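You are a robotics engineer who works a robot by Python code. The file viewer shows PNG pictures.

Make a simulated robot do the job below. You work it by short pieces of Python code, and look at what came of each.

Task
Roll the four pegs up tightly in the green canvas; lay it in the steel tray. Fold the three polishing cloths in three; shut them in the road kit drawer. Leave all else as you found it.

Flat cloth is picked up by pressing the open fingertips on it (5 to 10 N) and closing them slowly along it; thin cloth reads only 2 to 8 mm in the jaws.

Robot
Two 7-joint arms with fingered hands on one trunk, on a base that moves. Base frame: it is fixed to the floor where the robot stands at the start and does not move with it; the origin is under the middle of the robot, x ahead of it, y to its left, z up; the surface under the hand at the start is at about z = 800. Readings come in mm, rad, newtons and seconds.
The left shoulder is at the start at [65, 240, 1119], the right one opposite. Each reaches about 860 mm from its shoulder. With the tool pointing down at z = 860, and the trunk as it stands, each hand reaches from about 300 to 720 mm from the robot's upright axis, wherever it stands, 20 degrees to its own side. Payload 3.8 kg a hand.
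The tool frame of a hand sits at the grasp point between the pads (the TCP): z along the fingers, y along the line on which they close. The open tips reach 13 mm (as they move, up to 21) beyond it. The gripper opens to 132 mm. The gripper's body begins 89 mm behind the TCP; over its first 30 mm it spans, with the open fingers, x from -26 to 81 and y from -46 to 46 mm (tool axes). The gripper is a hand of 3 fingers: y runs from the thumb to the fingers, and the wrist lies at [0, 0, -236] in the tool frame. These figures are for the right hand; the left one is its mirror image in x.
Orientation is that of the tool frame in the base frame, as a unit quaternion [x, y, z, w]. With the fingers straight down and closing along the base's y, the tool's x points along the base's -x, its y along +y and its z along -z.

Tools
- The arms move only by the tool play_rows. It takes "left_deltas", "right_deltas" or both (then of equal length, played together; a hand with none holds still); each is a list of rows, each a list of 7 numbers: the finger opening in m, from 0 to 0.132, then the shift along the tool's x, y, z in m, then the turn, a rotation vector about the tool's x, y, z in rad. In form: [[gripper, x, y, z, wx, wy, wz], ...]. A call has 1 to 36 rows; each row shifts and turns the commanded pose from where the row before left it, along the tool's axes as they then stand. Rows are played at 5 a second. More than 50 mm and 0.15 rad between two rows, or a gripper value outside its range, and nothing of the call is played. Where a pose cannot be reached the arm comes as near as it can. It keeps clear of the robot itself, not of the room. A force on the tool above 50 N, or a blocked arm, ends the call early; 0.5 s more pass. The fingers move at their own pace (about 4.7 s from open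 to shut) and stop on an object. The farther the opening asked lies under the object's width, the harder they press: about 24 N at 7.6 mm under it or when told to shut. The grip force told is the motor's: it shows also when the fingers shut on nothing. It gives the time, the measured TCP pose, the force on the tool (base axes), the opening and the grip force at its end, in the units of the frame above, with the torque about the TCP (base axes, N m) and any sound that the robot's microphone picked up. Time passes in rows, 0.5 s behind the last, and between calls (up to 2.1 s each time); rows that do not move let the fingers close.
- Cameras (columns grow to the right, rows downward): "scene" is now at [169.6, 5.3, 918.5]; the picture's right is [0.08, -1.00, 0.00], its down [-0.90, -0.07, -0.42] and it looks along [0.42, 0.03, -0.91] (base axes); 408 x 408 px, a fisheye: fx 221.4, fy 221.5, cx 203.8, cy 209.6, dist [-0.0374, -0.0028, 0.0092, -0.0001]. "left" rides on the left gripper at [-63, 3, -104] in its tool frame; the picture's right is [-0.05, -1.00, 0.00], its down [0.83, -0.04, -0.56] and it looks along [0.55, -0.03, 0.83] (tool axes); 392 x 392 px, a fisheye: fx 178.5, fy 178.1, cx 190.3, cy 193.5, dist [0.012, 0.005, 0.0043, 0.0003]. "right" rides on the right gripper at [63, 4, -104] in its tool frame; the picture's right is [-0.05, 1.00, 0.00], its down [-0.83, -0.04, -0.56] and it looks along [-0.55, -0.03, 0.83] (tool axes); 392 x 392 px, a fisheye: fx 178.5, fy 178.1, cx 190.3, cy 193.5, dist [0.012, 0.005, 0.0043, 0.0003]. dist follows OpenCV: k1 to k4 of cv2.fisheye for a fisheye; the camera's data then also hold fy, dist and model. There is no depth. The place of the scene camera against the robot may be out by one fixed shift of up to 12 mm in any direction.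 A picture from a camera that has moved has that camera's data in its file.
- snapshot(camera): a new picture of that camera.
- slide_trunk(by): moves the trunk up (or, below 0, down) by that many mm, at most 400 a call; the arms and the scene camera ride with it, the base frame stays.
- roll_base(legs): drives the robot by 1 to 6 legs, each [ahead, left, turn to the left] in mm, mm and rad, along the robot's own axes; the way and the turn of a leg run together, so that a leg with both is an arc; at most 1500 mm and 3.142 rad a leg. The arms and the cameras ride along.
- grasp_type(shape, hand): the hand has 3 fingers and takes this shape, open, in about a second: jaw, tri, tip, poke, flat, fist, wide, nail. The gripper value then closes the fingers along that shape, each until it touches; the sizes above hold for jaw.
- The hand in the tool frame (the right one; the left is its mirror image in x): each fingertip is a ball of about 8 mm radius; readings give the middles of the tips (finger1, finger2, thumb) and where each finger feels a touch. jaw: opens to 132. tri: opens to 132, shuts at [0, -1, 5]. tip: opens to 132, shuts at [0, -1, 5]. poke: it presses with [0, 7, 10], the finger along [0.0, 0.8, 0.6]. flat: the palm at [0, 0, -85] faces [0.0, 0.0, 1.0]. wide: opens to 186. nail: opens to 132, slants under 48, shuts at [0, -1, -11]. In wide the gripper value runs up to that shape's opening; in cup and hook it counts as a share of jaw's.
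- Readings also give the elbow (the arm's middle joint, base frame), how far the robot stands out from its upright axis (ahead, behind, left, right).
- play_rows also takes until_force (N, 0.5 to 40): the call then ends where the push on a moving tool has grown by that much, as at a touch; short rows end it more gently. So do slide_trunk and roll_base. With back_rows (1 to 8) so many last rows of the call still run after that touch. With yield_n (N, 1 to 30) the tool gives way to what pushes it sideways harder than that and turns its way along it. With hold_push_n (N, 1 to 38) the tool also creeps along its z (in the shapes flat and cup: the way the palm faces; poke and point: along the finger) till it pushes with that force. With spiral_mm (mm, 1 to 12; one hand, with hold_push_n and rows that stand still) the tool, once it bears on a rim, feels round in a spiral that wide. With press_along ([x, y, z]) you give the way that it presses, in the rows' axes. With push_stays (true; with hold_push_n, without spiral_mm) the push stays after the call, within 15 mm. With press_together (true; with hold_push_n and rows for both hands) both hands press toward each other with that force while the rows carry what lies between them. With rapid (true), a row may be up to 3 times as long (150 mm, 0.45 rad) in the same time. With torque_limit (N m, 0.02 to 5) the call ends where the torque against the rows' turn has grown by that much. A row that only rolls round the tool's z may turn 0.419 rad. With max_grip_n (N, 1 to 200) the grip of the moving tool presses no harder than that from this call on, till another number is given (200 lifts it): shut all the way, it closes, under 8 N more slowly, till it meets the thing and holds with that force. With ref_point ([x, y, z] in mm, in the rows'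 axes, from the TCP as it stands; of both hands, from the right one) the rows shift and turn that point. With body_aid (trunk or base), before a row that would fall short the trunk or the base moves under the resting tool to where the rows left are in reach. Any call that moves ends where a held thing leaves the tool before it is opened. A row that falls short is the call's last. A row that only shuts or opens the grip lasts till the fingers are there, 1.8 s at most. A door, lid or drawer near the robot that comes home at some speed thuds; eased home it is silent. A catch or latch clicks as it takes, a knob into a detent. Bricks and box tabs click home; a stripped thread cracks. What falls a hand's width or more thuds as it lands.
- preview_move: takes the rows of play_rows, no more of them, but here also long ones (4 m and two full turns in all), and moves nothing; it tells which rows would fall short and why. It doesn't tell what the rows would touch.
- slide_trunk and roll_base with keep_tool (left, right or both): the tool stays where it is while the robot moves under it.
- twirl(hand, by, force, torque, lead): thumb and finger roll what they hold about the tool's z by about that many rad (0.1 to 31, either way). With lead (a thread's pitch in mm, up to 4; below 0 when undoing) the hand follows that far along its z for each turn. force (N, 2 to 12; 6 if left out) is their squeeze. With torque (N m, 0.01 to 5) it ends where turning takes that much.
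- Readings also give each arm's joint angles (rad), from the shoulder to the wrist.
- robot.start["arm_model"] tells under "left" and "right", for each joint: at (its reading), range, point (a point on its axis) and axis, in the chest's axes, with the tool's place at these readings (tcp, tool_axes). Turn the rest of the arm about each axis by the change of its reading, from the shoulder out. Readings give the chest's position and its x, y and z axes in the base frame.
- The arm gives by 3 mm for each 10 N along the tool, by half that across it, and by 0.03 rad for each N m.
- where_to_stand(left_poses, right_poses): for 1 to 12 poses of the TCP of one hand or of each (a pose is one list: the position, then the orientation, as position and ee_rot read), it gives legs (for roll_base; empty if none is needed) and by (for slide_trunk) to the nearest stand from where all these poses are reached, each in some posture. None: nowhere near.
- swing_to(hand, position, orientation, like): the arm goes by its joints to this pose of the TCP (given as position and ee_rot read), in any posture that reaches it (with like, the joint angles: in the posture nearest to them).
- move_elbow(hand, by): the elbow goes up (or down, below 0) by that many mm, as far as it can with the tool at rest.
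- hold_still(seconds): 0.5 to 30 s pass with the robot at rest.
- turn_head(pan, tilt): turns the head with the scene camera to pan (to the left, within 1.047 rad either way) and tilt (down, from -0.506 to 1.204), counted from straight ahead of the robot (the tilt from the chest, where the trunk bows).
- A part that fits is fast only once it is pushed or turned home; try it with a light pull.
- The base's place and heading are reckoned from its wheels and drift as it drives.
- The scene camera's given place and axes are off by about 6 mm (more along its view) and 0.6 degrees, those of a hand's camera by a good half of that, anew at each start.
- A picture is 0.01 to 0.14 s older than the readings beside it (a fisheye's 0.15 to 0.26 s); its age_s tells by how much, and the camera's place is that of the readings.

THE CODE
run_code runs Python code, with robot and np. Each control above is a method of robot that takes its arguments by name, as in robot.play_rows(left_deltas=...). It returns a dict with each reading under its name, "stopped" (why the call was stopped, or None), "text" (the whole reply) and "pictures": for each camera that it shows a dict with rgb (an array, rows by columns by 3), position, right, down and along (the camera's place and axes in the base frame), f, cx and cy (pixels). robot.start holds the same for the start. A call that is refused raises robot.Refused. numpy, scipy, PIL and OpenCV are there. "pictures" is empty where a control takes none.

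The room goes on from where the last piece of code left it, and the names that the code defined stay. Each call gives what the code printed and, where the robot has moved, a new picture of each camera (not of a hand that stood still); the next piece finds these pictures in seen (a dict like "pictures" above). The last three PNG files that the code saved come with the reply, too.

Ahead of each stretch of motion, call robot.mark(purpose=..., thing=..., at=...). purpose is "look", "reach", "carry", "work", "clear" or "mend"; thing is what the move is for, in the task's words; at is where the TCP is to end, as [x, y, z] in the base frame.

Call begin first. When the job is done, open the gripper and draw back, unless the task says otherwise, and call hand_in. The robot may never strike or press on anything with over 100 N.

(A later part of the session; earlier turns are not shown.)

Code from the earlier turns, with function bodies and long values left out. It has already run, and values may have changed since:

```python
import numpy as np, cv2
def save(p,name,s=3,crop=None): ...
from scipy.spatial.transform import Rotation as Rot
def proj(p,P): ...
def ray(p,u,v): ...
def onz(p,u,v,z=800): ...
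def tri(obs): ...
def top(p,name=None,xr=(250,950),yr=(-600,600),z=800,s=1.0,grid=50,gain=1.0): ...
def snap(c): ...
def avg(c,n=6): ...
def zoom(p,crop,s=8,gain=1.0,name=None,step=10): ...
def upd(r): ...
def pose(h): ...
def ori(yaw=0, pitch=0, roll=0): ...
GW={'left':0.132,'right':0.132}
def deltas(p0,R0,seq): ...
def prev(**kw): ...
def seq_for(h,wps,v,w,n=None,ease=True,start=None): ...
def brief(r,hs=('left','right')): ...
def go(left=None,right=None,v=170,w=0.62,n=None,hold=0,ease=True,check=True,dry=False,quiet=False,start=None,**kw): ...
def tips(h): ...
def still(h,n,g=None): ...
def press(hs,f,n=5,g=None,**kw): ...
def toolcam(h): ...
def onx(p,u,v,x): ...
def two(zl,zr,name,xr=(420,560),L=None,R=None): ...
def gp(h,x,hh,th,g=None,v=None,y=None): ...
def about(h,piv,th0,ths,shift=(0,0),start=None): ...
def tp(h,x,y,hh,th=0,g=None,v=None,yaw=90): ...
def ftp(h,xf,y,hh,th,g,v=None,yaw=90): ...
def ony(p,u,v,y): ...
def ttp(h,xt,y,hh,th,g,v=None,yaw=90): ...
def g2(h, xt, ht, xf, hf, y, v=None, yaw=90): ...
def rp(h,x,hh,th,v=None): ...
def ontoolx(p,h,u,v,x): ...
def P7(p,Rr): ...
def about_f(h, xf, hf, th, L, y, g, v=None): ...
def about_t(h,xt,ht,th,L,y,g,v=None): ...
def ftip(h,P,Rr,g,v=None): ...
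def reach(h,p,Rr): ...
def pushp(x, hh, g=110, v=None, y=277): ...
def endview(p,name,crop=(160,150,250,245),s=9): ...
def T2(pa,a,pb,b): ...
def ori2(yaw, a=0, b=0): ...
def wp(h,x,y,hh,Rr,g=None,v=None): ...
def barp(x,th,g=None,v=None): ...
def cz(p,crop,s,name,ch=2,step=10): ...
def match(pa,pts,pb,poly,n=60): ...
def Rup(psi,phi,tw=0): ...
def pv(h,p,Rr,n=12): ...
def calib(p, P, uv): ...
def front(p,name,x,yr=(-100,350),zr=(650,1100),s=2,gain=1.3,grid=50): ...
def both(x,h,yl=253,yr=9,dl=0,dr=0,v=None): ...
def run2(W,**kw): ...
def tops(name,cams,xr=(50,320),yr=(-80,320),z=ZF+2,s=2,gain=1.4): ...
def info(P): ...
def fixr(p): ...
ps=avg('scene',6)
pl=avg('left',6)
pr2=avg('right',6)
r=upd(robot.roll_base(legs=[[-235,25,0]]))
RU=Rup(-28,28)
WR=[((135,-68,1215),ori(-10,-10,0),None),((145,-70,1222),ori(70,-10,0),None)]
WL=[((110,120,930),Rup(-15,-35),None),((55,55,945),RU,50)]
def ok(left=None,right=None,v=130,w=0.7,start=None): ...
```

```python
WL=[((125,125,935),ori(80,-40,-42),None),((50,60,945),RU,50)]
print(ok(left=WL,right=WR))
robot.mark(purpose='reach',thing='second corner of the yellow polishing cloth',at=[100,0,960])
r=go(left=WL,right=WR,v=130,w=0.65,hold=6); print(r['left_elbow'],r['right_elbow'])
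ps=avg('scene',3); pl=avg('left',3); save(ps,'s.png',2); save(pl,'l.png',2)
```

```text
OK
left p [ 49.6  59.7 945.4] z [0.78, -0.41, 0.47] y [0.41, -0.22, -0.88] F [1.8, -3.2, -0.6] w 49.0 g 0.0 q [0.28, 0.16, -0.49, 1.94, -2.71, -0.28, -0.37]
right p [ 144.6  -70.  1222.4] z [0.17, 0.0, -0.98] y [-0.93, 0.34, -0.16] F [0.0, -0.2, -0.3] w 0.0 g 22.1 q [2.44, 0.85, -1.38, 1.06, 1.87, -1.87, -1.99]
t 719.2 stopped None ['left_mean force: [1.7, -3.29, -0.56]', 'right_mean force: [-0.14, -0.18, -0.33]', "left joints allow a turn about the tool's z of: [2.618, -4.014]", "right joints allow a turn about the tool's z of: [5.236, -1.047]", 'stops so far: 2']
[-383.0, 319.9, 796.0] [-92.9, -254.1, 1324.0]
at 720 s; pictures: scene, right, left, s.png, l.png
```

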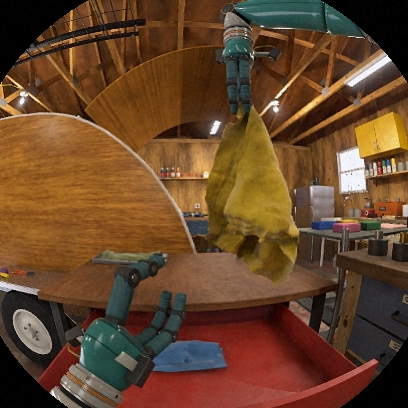

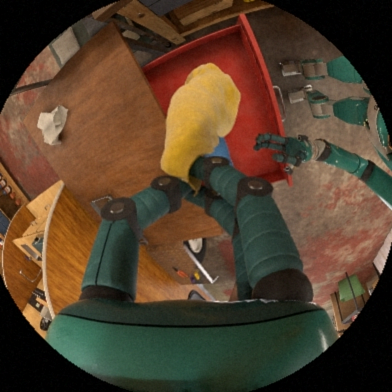

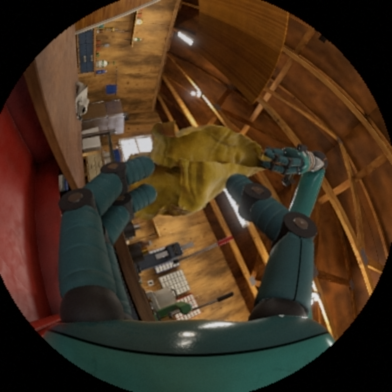

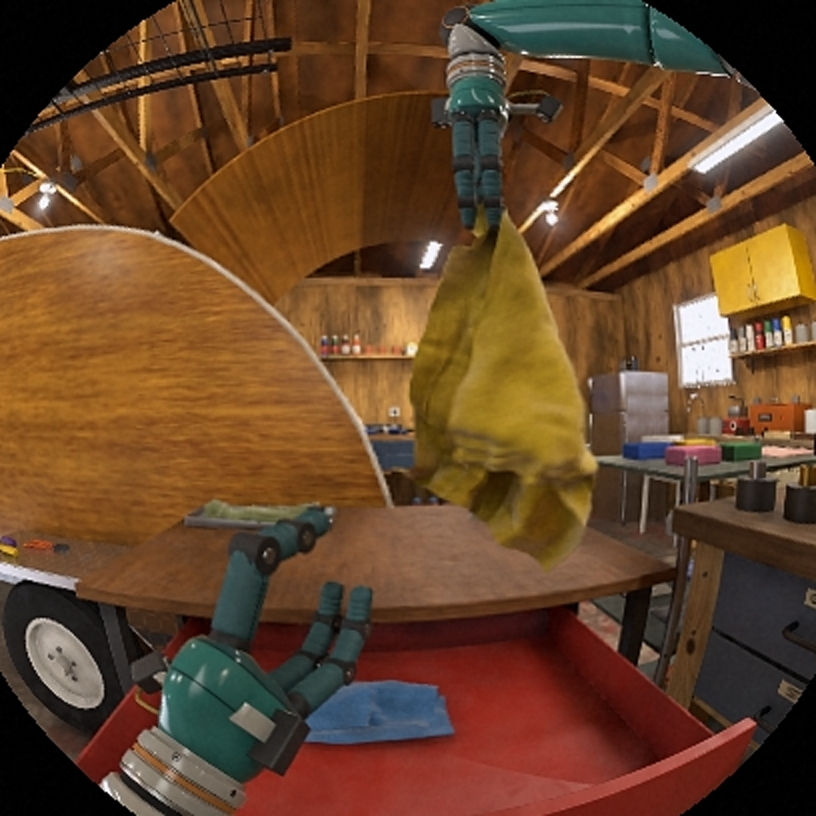

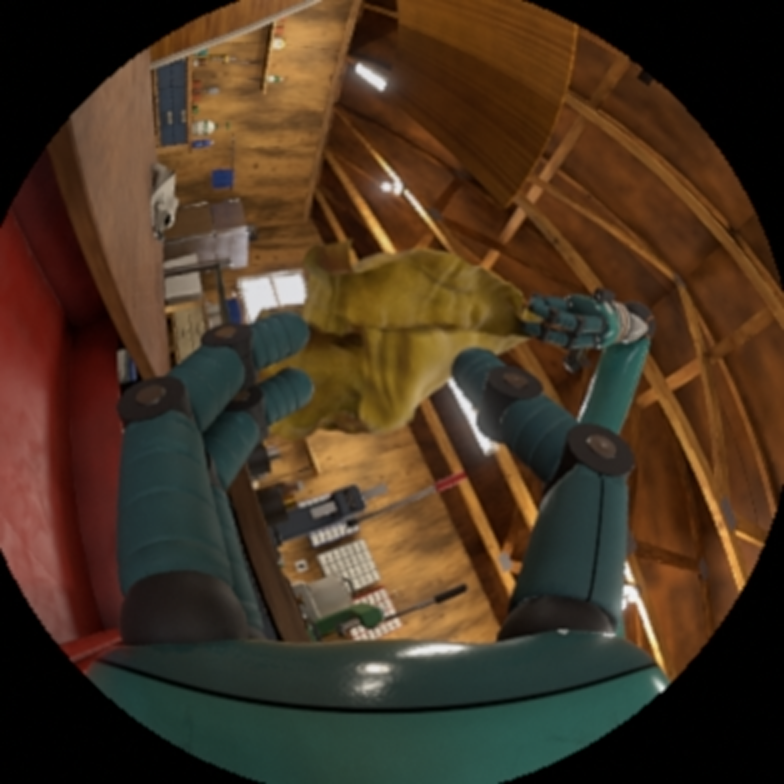

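```python
ps=avg('scene',10); pl=avg('left',10); pr2=avg('right',6)
zoom(ps,(195,170,310,295),8,1.7,'a.png'); zoom(pl,(120,110,280,230),6,1.9,'b.png'); cz(pr2,(150,50,260,200),6,'c.png')
```

```text
at 721 s; pictures: a.png, b.png, c.png
```

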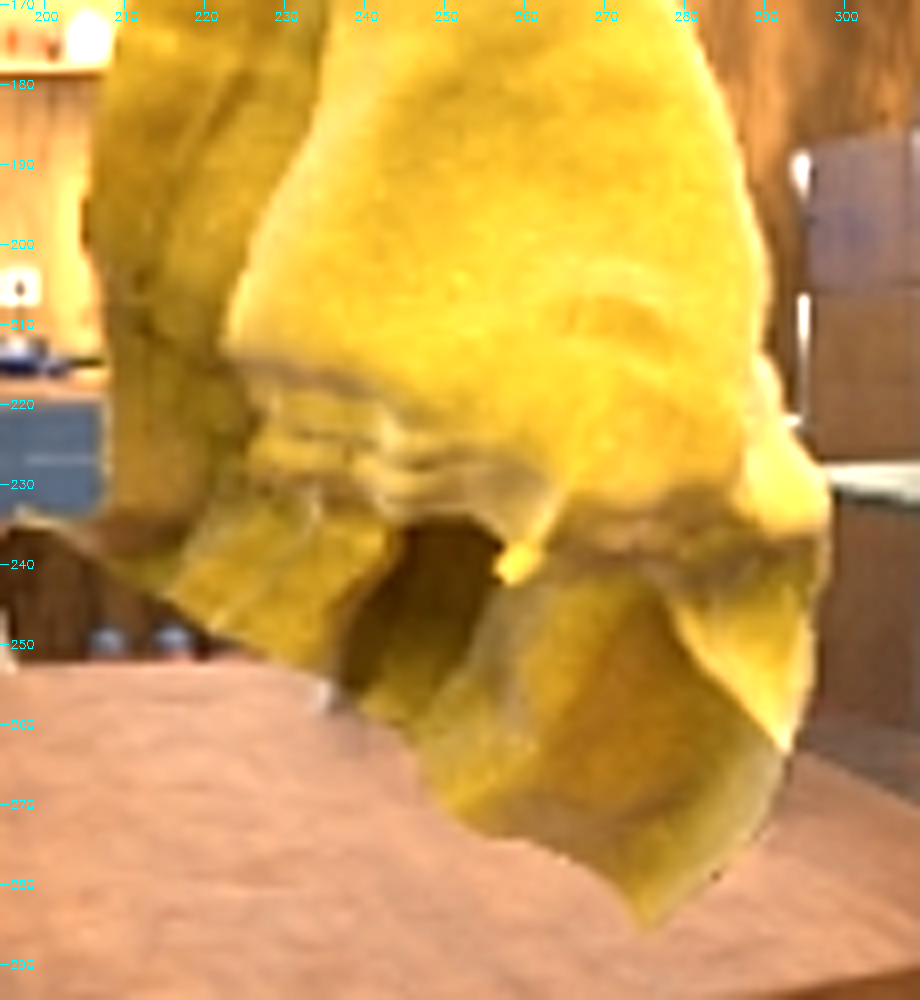

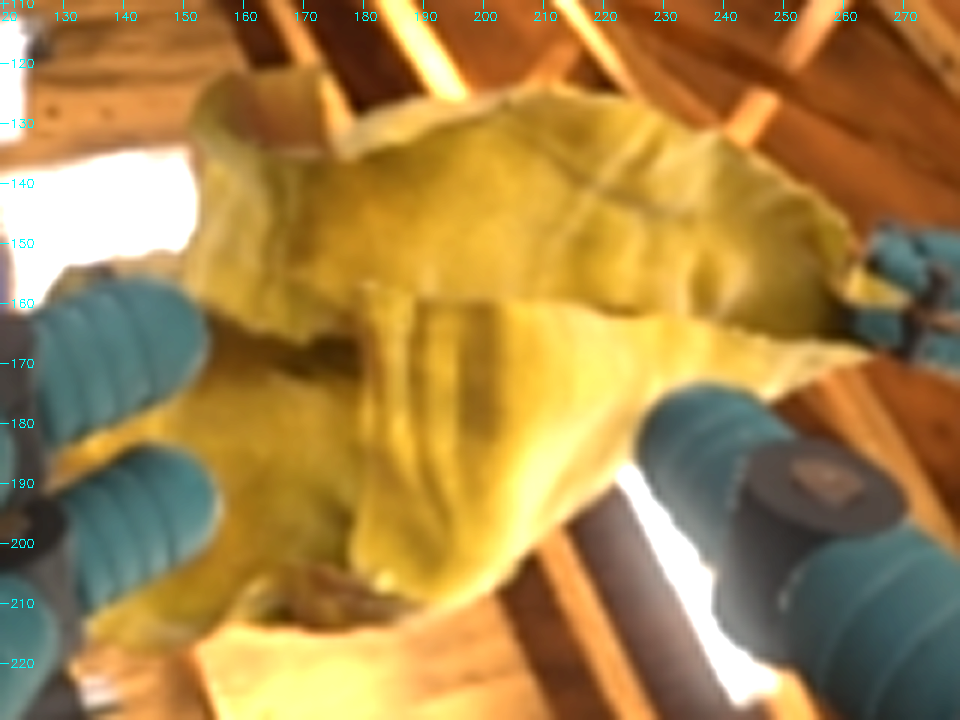

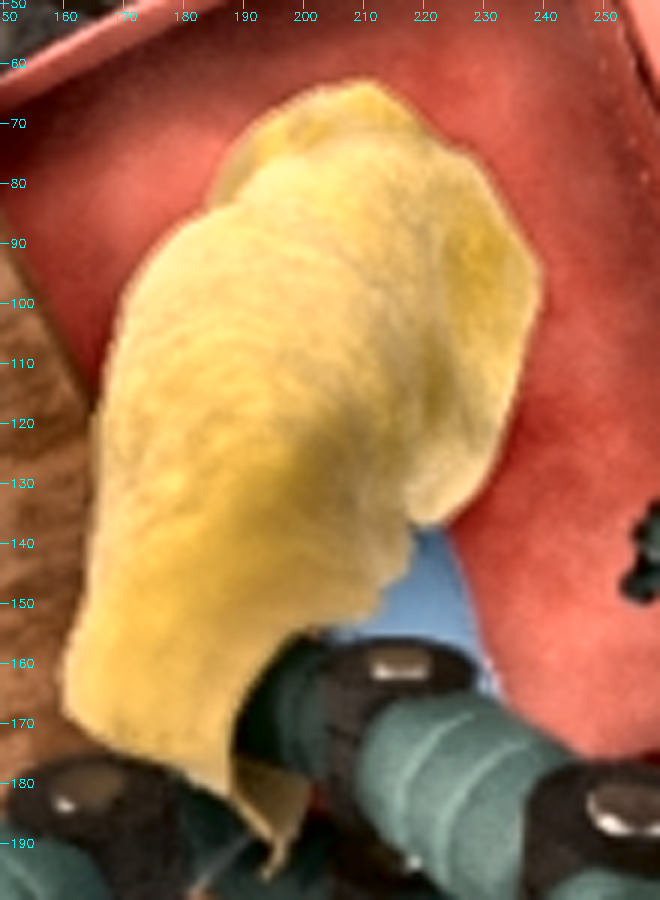

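```python
tl=tips('left'); print(tl); print(np.round(proj(ps,tl)[0],1)); print(np.round(proj(pl,tl)[0],1))
zoom(ps,(140,240,200,320),10,1.8,'a.png',5); zoom(pl,(115,145,275,225),6,1.9,'b.png')
print('F',T2(pl,(173,121),ps,(196,234)))
hemS=[(222,213),(228,222),(226,230),(234,233),(240,231),(244,235),(254,234),(257,241),(262,239),(275,241),(281,250),(293,263)]
match(pl,[(181,157),(180,165),(180,180),(179,195),(179,203),(184,207),(170,205),(158,213)],ps,hemS)
print('edge'); match(pl,[(190,159),(203,160),(220,162)],ps,[(226,231),(228,222),(222,213),(226,200),(233,187),(236,170)])
```

```text
[[ 72.   61.5 917.9]
 [ 62.8  38.8 918.6]
 [ 38.6  65.4 977.2]]
[[169.1 294.8]
 [185.5 296.8]
 [162.1 259.2]]
[[141.5 166.8]
 [144.4 194.5]
 [236.7 186.4]]
F (array([173.8,  17.2, 990.1]), 5.9)
(181, 157) [227. 230.] (array([ 147. ,  -31.7, 1000.9]), 0.0)
(180, 165) [233. 232.] (array([138.7, -39.8, 998. ]), 0.0)
(180, 180) [244. 235.] (array([122.6, -55. , 995.3]), 0.1)
(179, 195) [256. 239.] (array([106.1, -70.2, 990.6]), 0.1)
(179, 203) [265. 239.] (array([ 98.4, -82.2, 990.3]), 0.1)
(184, 207) [263. 239.] (array([ 87.2, -75.3, 992.4]), 0.0)
(170, 205) [276. 242.] (array([ 108.5, -105.2,  983.3]), 0.2)
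(158, 213) [285. 254.] (array([ 106.6, -121.8,  963.1]), 0.2)
edge
(190, 159) [228. 223.] (array([ 140.7,  -31.6, 1013. ]), 0.1)
(203, 160) [224. 215.] (array([ 129. ,  -22.8, 1026.5]), 0.2)
(220, 162) [229. 195.] (array([ 125.8,  -30.5, 1058.9]), 0.0)
at 721 s; pictures: a.png, b.png
```

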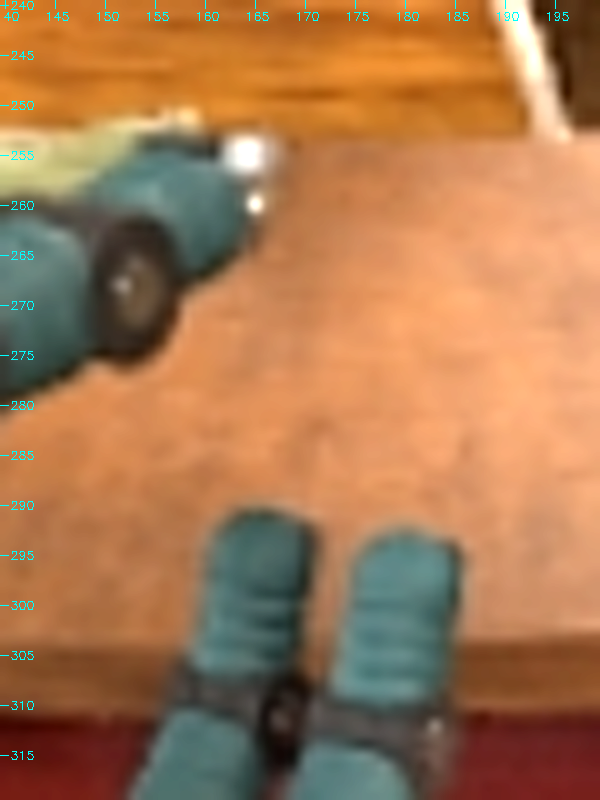

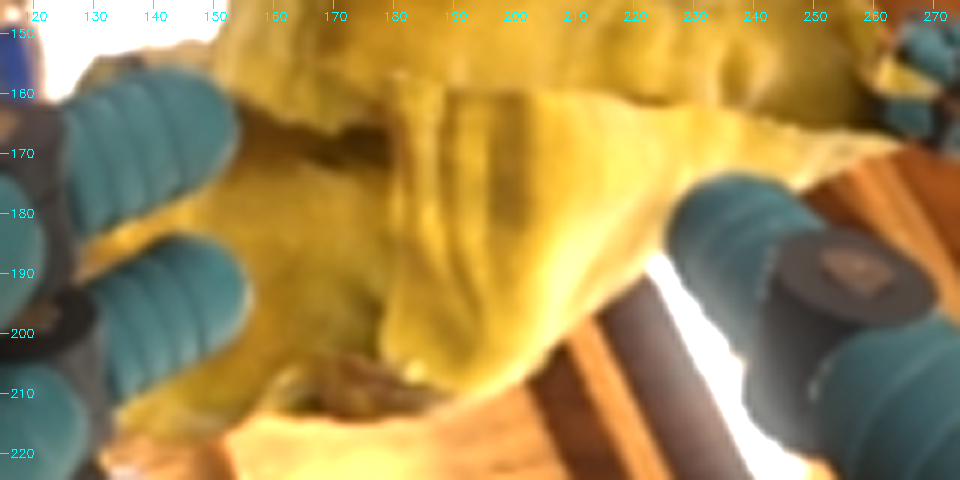

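```python
d=calib(ps,tl,[(165.3,296),(180,298.5),(159,260)]); print(d)
psc=dict(ps); psc['position']=ps['position']+d
dl=calib(pl,tl,[(143,166),(145,193.5),(236.5,184)]); DL=pose('left')[1].inv().apply(dl); print(DL)
def fixl(p):
    q=dict(p); q['position']=p['position']+pose('left')[1].apply(DL); return q
plc=fixl(pl)
print('F',T2(plc,(173,121),psc,(196,234)))
print('edge base',T2(plc,(175,135),psc,(208,234)))
match(plc,[(165,121),(156,122),(151,130),(151,145),(151,158)],psc,[(196,234),(205,238),(213,243),(222,249),(235,255),(245,262)])
match(plc,[(185,129),(200,125),(215,124)],psc,[(208,234),(208,215),(206,198),(207,180),(210,165)])
zoom(ps,(185,205,250,265),13,1.9,'a.png',5); zoom(pl,(140,110,205,170),13,2.1,'b.png',5)
```

```text
[-0.2 -5.5  1.9]
[ 0.1  0.3 -1.9]
F (array([178.9,  11.9, 992. ]), 4.4)
edge base (array([169.2,  -7.7, 994.3]), 0.9)
(165, 121) [203. 237.] (array([194.2,  -1.2, 985.8]), 0.1)
(156, 122) [209. 240.] (array([208.2, -13.2, 977.6]), 0.1)
(151, 130) [215. 244.] (array([204. , -25.1, 970. ]), 0.3)
(151, 145) [222. 249.] (array([181. , -35.1, 964.8]), 0.1)
(151, 158) [230. 252.] (array([164.4, -45.8, 961.2]), 0.2)
(185, 129) [208. 222.] (array([ 180.8,   -8.6, 1014.8]), 0.1)
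(200, 125) [207. 206.] (array([ 186.9,   -7.3, 1043.8]), 0.2)
(215, 124) [206. 191.] (array([ 187. ,   -6.3, 1072.8]), 0.0)
at 721 s; pictures: a.png, b.png
```

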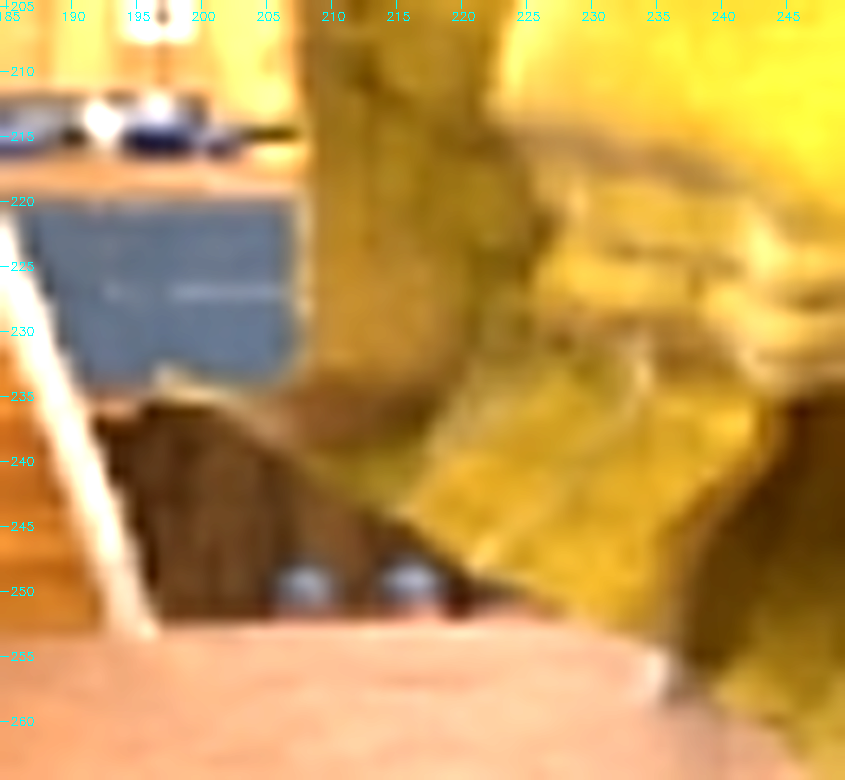

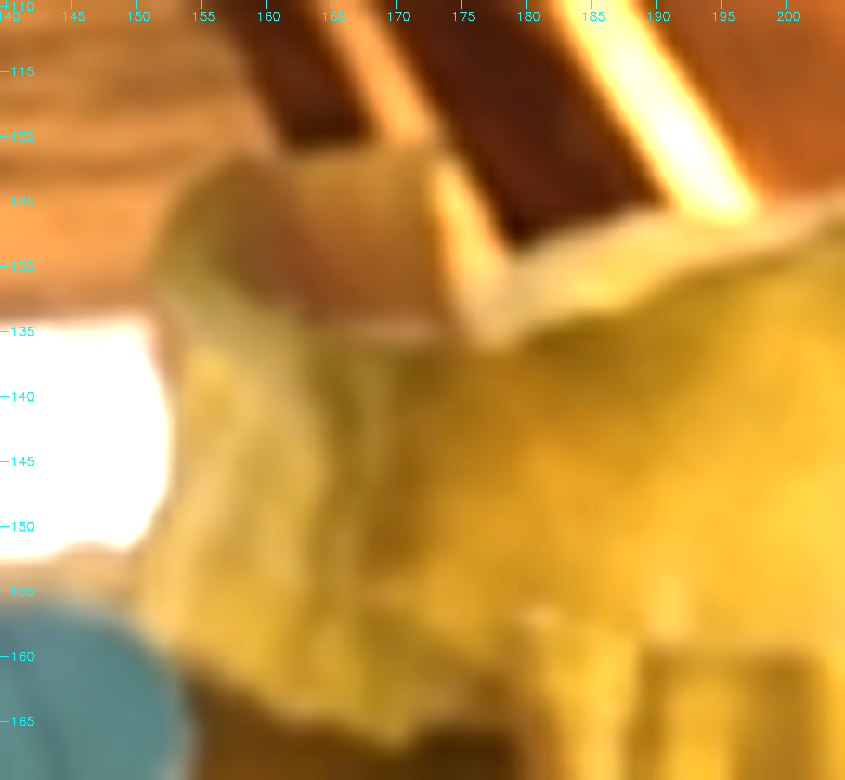

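```python
RF=Rup(-72,-6); zF=RF.apply([0,0,1]); GF=np.array([187,-6,987.])
WL=[(GF-zF*62,RF,32)]
print(ok(left=WL+[(GF-zF*4.5,RF,32)]))
robot.mark(purpose='reach',thing='second corner of the yellow polishing cloth',at=[float(v) for v in GF])
r=go(left=WL,v=130,hold=2); print(r['left_elbow'])
ps=avg('scene',6); pl=avg('left',6); zoom(ps,(150,190,260,280),8,1.7,'a.png'); zoom(pl,(120,90,270,240),6,1.7,'b.png')
```

```text
OK
left p [168.2  52.9 993.9] z [0.31, -0.95, -0.1] y [-0.03, 0.1, -0.99] F [0.8, -1.9, -1.1] w 31.6 g 0.1 q [1.78, 1.07, -1.71, 1.61, -2.36, -0.5, 0.75]
t 723.2 stopped None ['left_mean force: [0.89, -1.91, -0.98]', 'right_mean force: [-0.25, -0.15, -0.51]', "left joints allow a turn about the tool's z of: [4.014, -2.443]", 'stops so far: 2']
[-96.9, 464.9, 1147.1]
at 723 s; pictures: scene, left, a.png, b.png
```

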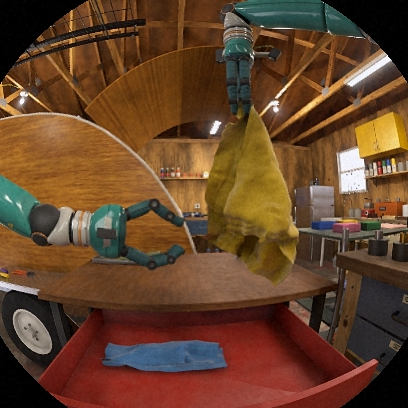

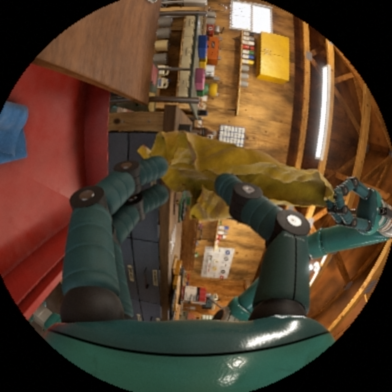

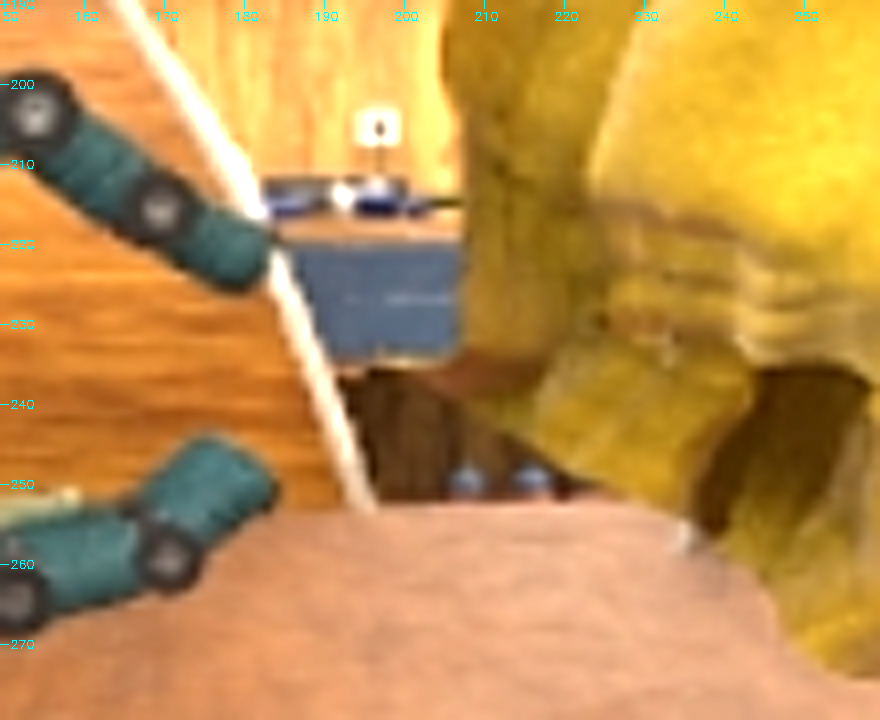

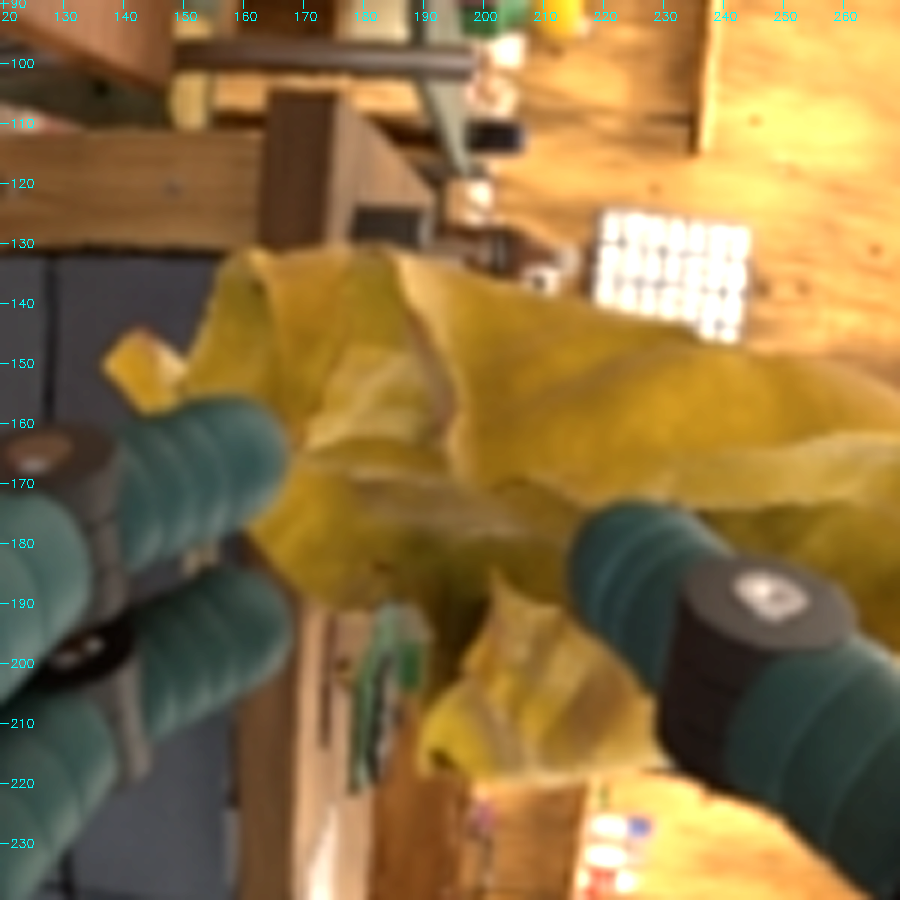

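```python
plc2=fixl(pl)
for P in [(179,12,992),(169,-8,994),(194,-1,986),(208,-13,978),(187,-6,987)]: print(P,np.round(proj(plc2,np.array(P,float))[0],1))
print(T2(plc2,(194.5,159),psc,(196,234)),T2(plc2,(194.5,159),plc,(173,121)))
print(T2(plc2,(197,170),psc,(208,234)),T2(plc2,(197,170),plc,(175,135)))
print(T2(plc2,(185,132),psc,(209,240)),T2(plc2,(185,132),plc,(156,122)))
tl=tips('left'); print(np.round(proj(psc,tl)[0],1))
```

```text
(179, 12, 992) [192.9 163.1]
(169, -8, 994) [195.3 171. ]
(194, -1, 986) [188.9 146. ]
(208, -13, 978) [183.3 132. ]
(187, -6, 987) [189.7 153. ]
(array([182.9,  13.1, 993.3]), 0.1) (array([182.6,   7.2, 992.7]), 0.5)
(array([170.2,  -7.6, 995.1]), 1.2) (array([170.2,  -9.3, 995.2]), 1.0)
(array([208.1, -13.4, 979.1]), 1.2) (array([208.7, -14. , 978.8]), 1.8)
[[173.5 247.1]
 [177.5 249.1]
 [177.4 220.5]]
at 723 s; pictures: none, as the robot has not moved
```

```python
GF=np.array([187,-6,989.]); P=GF-zF*4.5
r=go(left=[(P,RF,32)],v=80,hold=1,quiet=True)
p1=snap('left'); zoom(p1,(120,100,270,250),5,1.7,'a.png')
r=go(left=[(P,RF,0)],n=2,hold=6,max_grip_n=22); GW['left']=0
p2=avg('left',3); zoom(p2,(120,100,270,250),5,1.7,'b.png'); ps=avg('scene',3); zoom(ps,(150,190,260,280),8,1.7,'c.png')
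```

```text
left p [185.7  -1.8 990.2] z [0.31, -0.95, -0.1] y [-0.03, 0.1, -1.0] F [0.9, -1.9, -0.9] w 0.0 g 21.7 q [1.78, 0.91, -1.68, 1.5, -2.32, -0.45, 0.73]
t 727.4 stopped None ['left_mean force: [0.92, -1.86, -0.95]', 'right_mean force: [-0.23, -0.15, -0.46]', "left joints allow a turn about the tool's z of: [4.014, -2.443]", 'stops so far: 2']
at 729 s; pictures: scene, left, a.png, b.png, c.png
```

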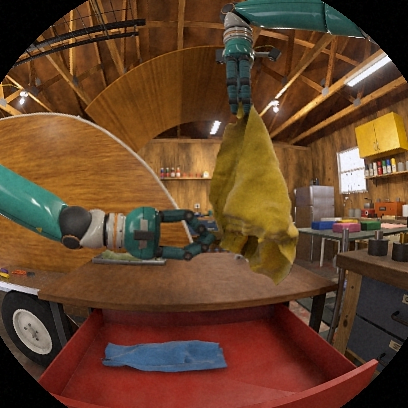

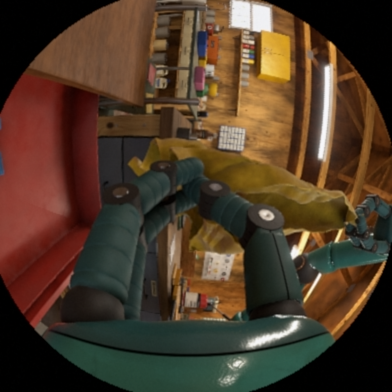

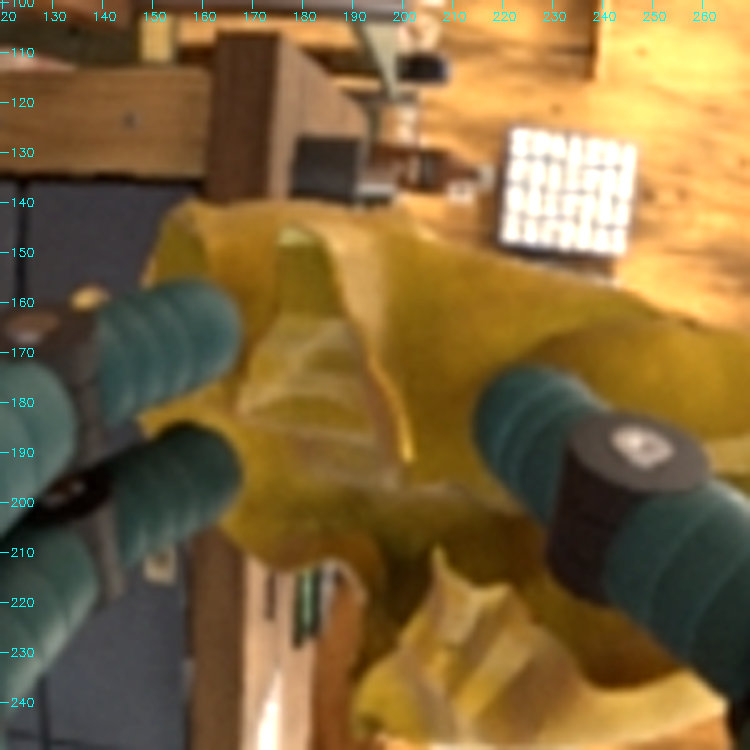

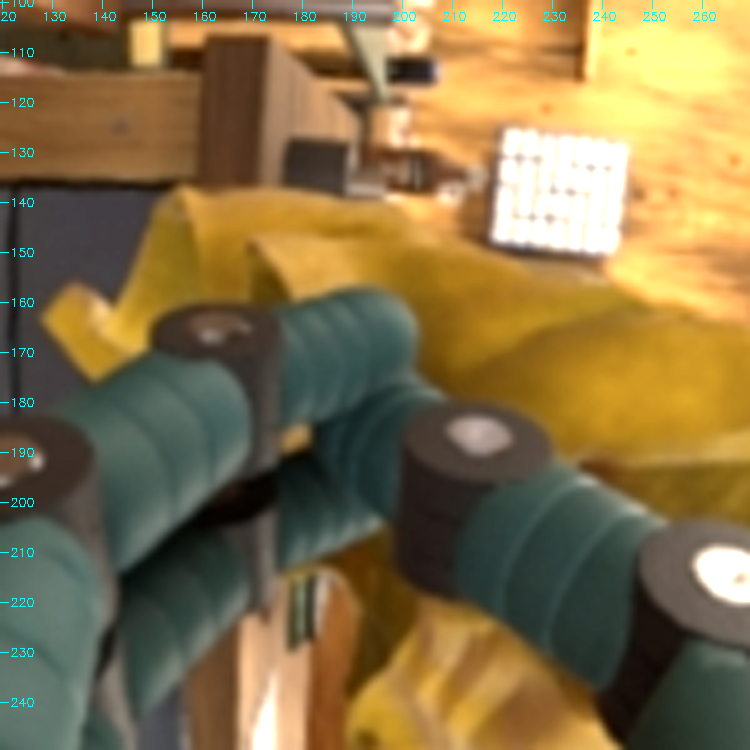

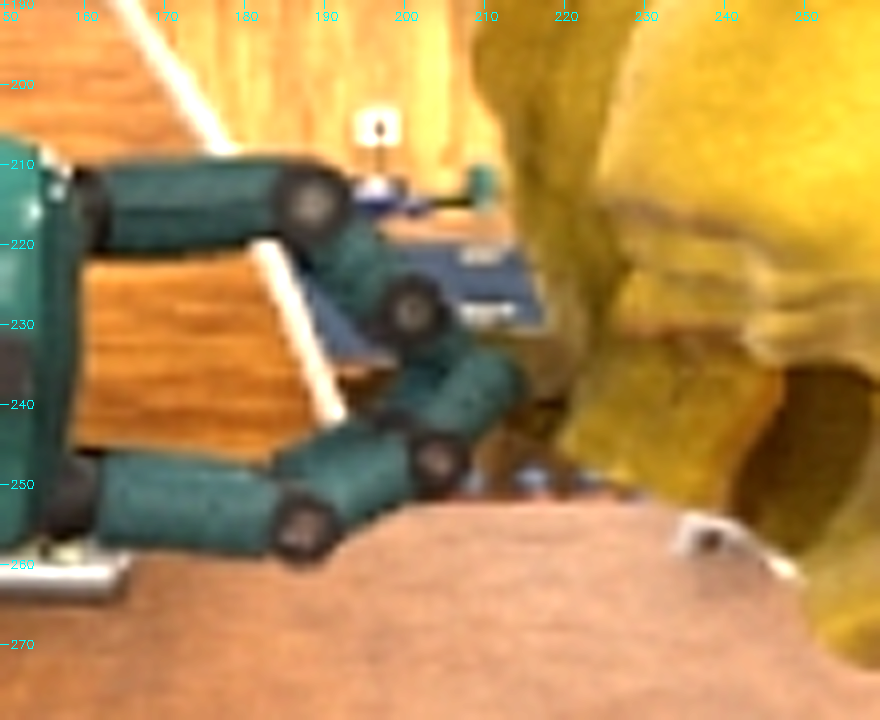

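```python
RF=Rup(-80,-5,-50); zF=RF.apply([0,0,1]); print(np.round(RF.as_matrix().T,2))
GF=np.array([184,-16,995.])
robot.mark(purpose='mend',thing='second corner of the yellow polishing cloth',at=[float(v) for v in GF])
p0_,R0_=pose('left')
r=go(left=[(p0_-R0_.apply([0,0,12]),R0_,36),(GF-zF*58,RF,36)],v=60,hold=5)
ps=avg('scene',6); pl=avg('left',6); zoom(ps,(150,190,260,280),8,1.7,'a.png'); zoom(pl,(120,90,270,240),6,1.7,'b.png')
```

```text
[[-0.6 -0.2  0.8]
 [-0.8 -0.1 -0.6]
 [ 0.2 -1.  -0.1]]
left p [ 174.    40.8 1000. ] z [0.18, -0.98, -0.09] y [-0.77, -0.08, -0.64] F [1.0, -1.3, -1.1] w 35.8 g 0.2 q [1.96, 0.94, -2.0, 1.42, -2.26, -0.79, 1.66]
t 732.5 stopped None ['left_mean force: [1.02, -1.35, -1.08]', 'right_mean force: [-0.29, -0.08, -0.43]', "left joints allow a turn about the tool's z of: [5.061, -1.396]", 'stops so far: 2']
at 734 s; pictures: scene, left, a.png, b.png
```

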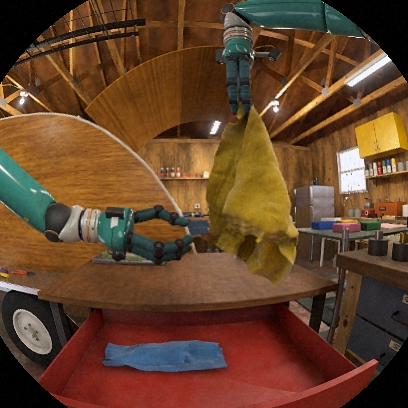

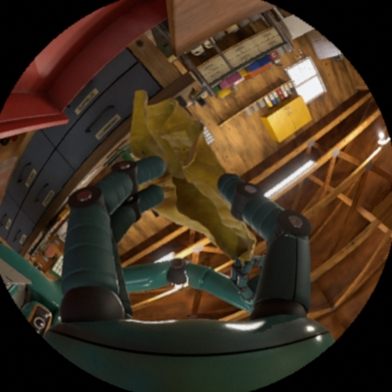

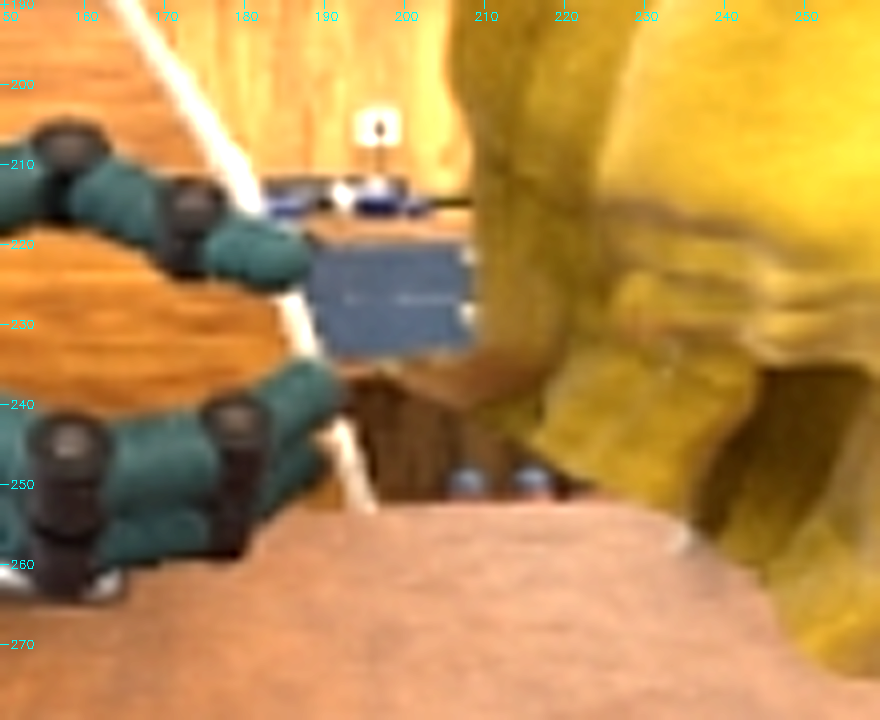

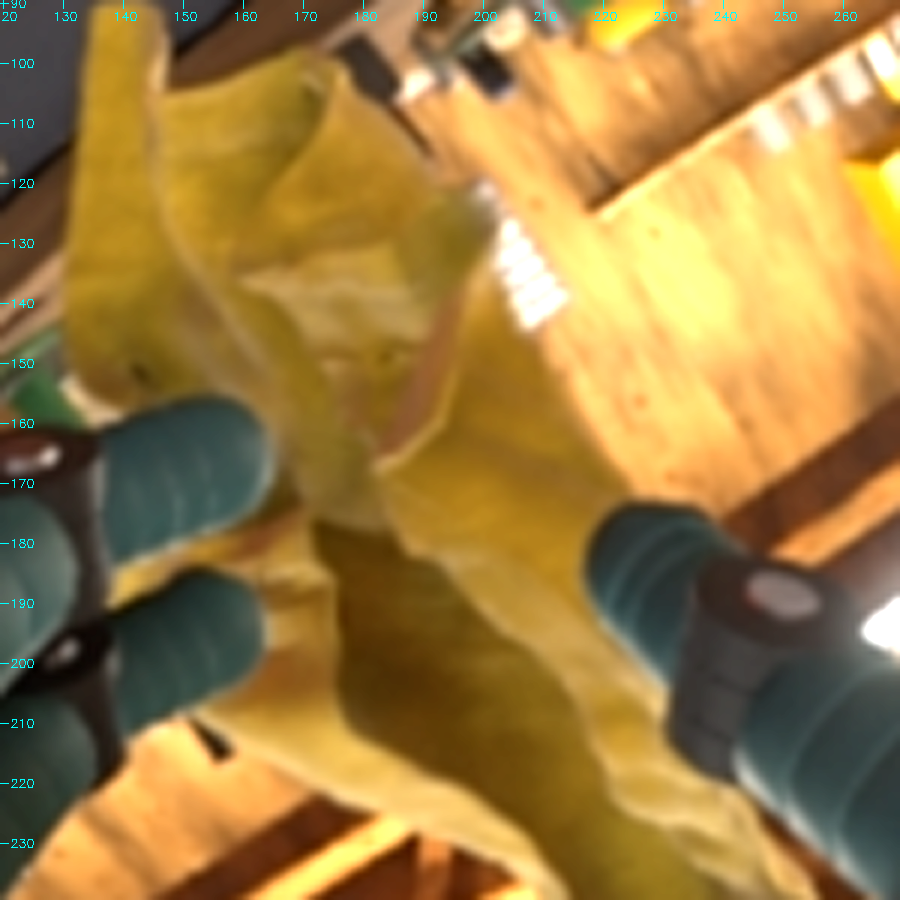

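```python
plc3=fixl(pl); psc=dict(ps); psc['position']=ps['position']+d
print(T2(plc3,(193.5,160),psc,(196,234.5)),T2(plc3,(183,168),psc,(208,233.5)),T2(plc3,(201,122),psc,(209,241)),T2(plc3,(190,182),psc,(209,222)))
GF=np.array([183,-19,997.]); P=GF-zF*4.5
r=go(left=[(P,RF,36)],v=70,hold=1,quiet=True)
p1=avg('left',3); zoom(p1,(120,100,270,250),6,1.7,'a.png'); ps=avg('scene',3); zoom(ps,(150,190,260,280),8,1.7,'c.png')
```

```text
(array([184.6,  13.3, 993.2]), 1.9) (array([171.1,  -7.2, 997.3]), 3.9) (array([211.1, -13.7, 975.8]), 0.8) (array([ 167.7,   -9.1, 1015.8]), 0.6)
at 737 s; pictures: scene, left, a.png, c.png
```

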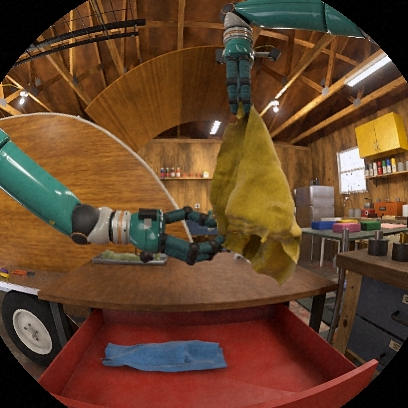

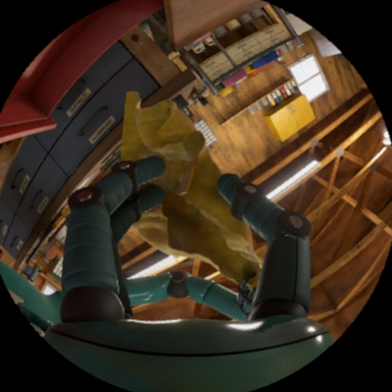

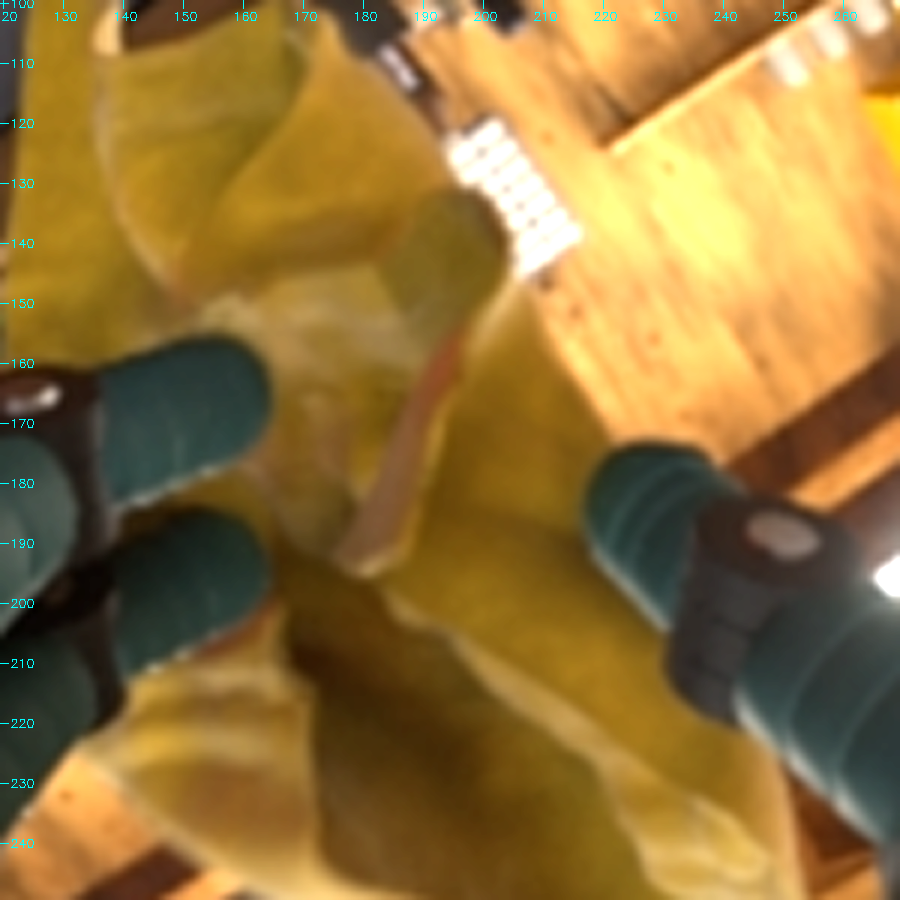

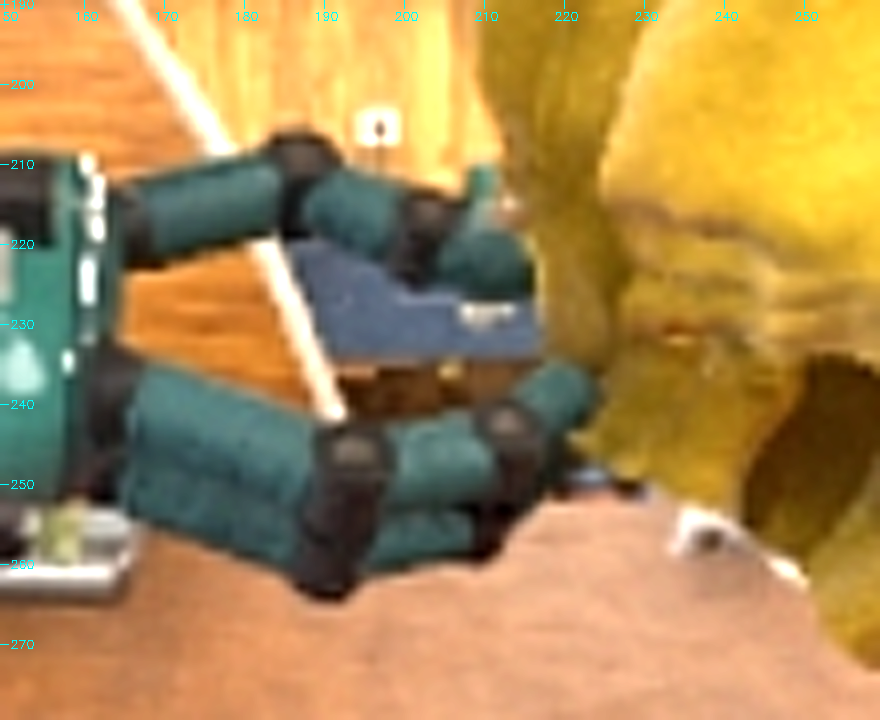

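```python
def Rzy(z,y):
    z=np.array(z,float); z/=np.linalg.norm(z); y=np.array(y,float); y-=z*(y@z); y/=np.linalg.norm(y)
    return Rot.from_matrix(np.c_[np.cross(y,z),y,z])
RF=Rzy((0.62,-0.56,0.52),(0,-0.7,-0.71)); zF=RF.apply([0,0,1])
GF=np.array([188,-8,993.]); P=GF-zF*4.5
print(ok(left=[(P,RF,30)]))
r=go(left=[(P,RF,30)],v=70,w=0.55,hold=3); print(r['left_elbow'])
p1=avg('left',3); zoom(p1,(120,100,270,250),6,1.7,'a.png'); ps=avg('scene',3); zoom(ps,(150,190,260,280),8,1.7,'c.png')
```

```text
OK
left p [185.2  -5.4 990.4] z [0.64, -0.57, 0.53] y [-0.01, -0.69, -0.73] F [1.7, -3.1, -0.6] w 28.8 g 0.1 q [1.22, 0.57, -1.22, 1.46, -1.68, -0.87, 0.03]
t 739.9 stopped None ['left_mean force: [1.85, -2.95, -0.72]', 'right_mean force: [-0.27, -0.13, -0.42]', "left joints allow a turn about the tool's z of: [3.665, -2.967]", 'stops so far: 2']
[-112.1, 375.9, 947.9]
at 740 s; pictures: scene, left, a.png, c.png
```

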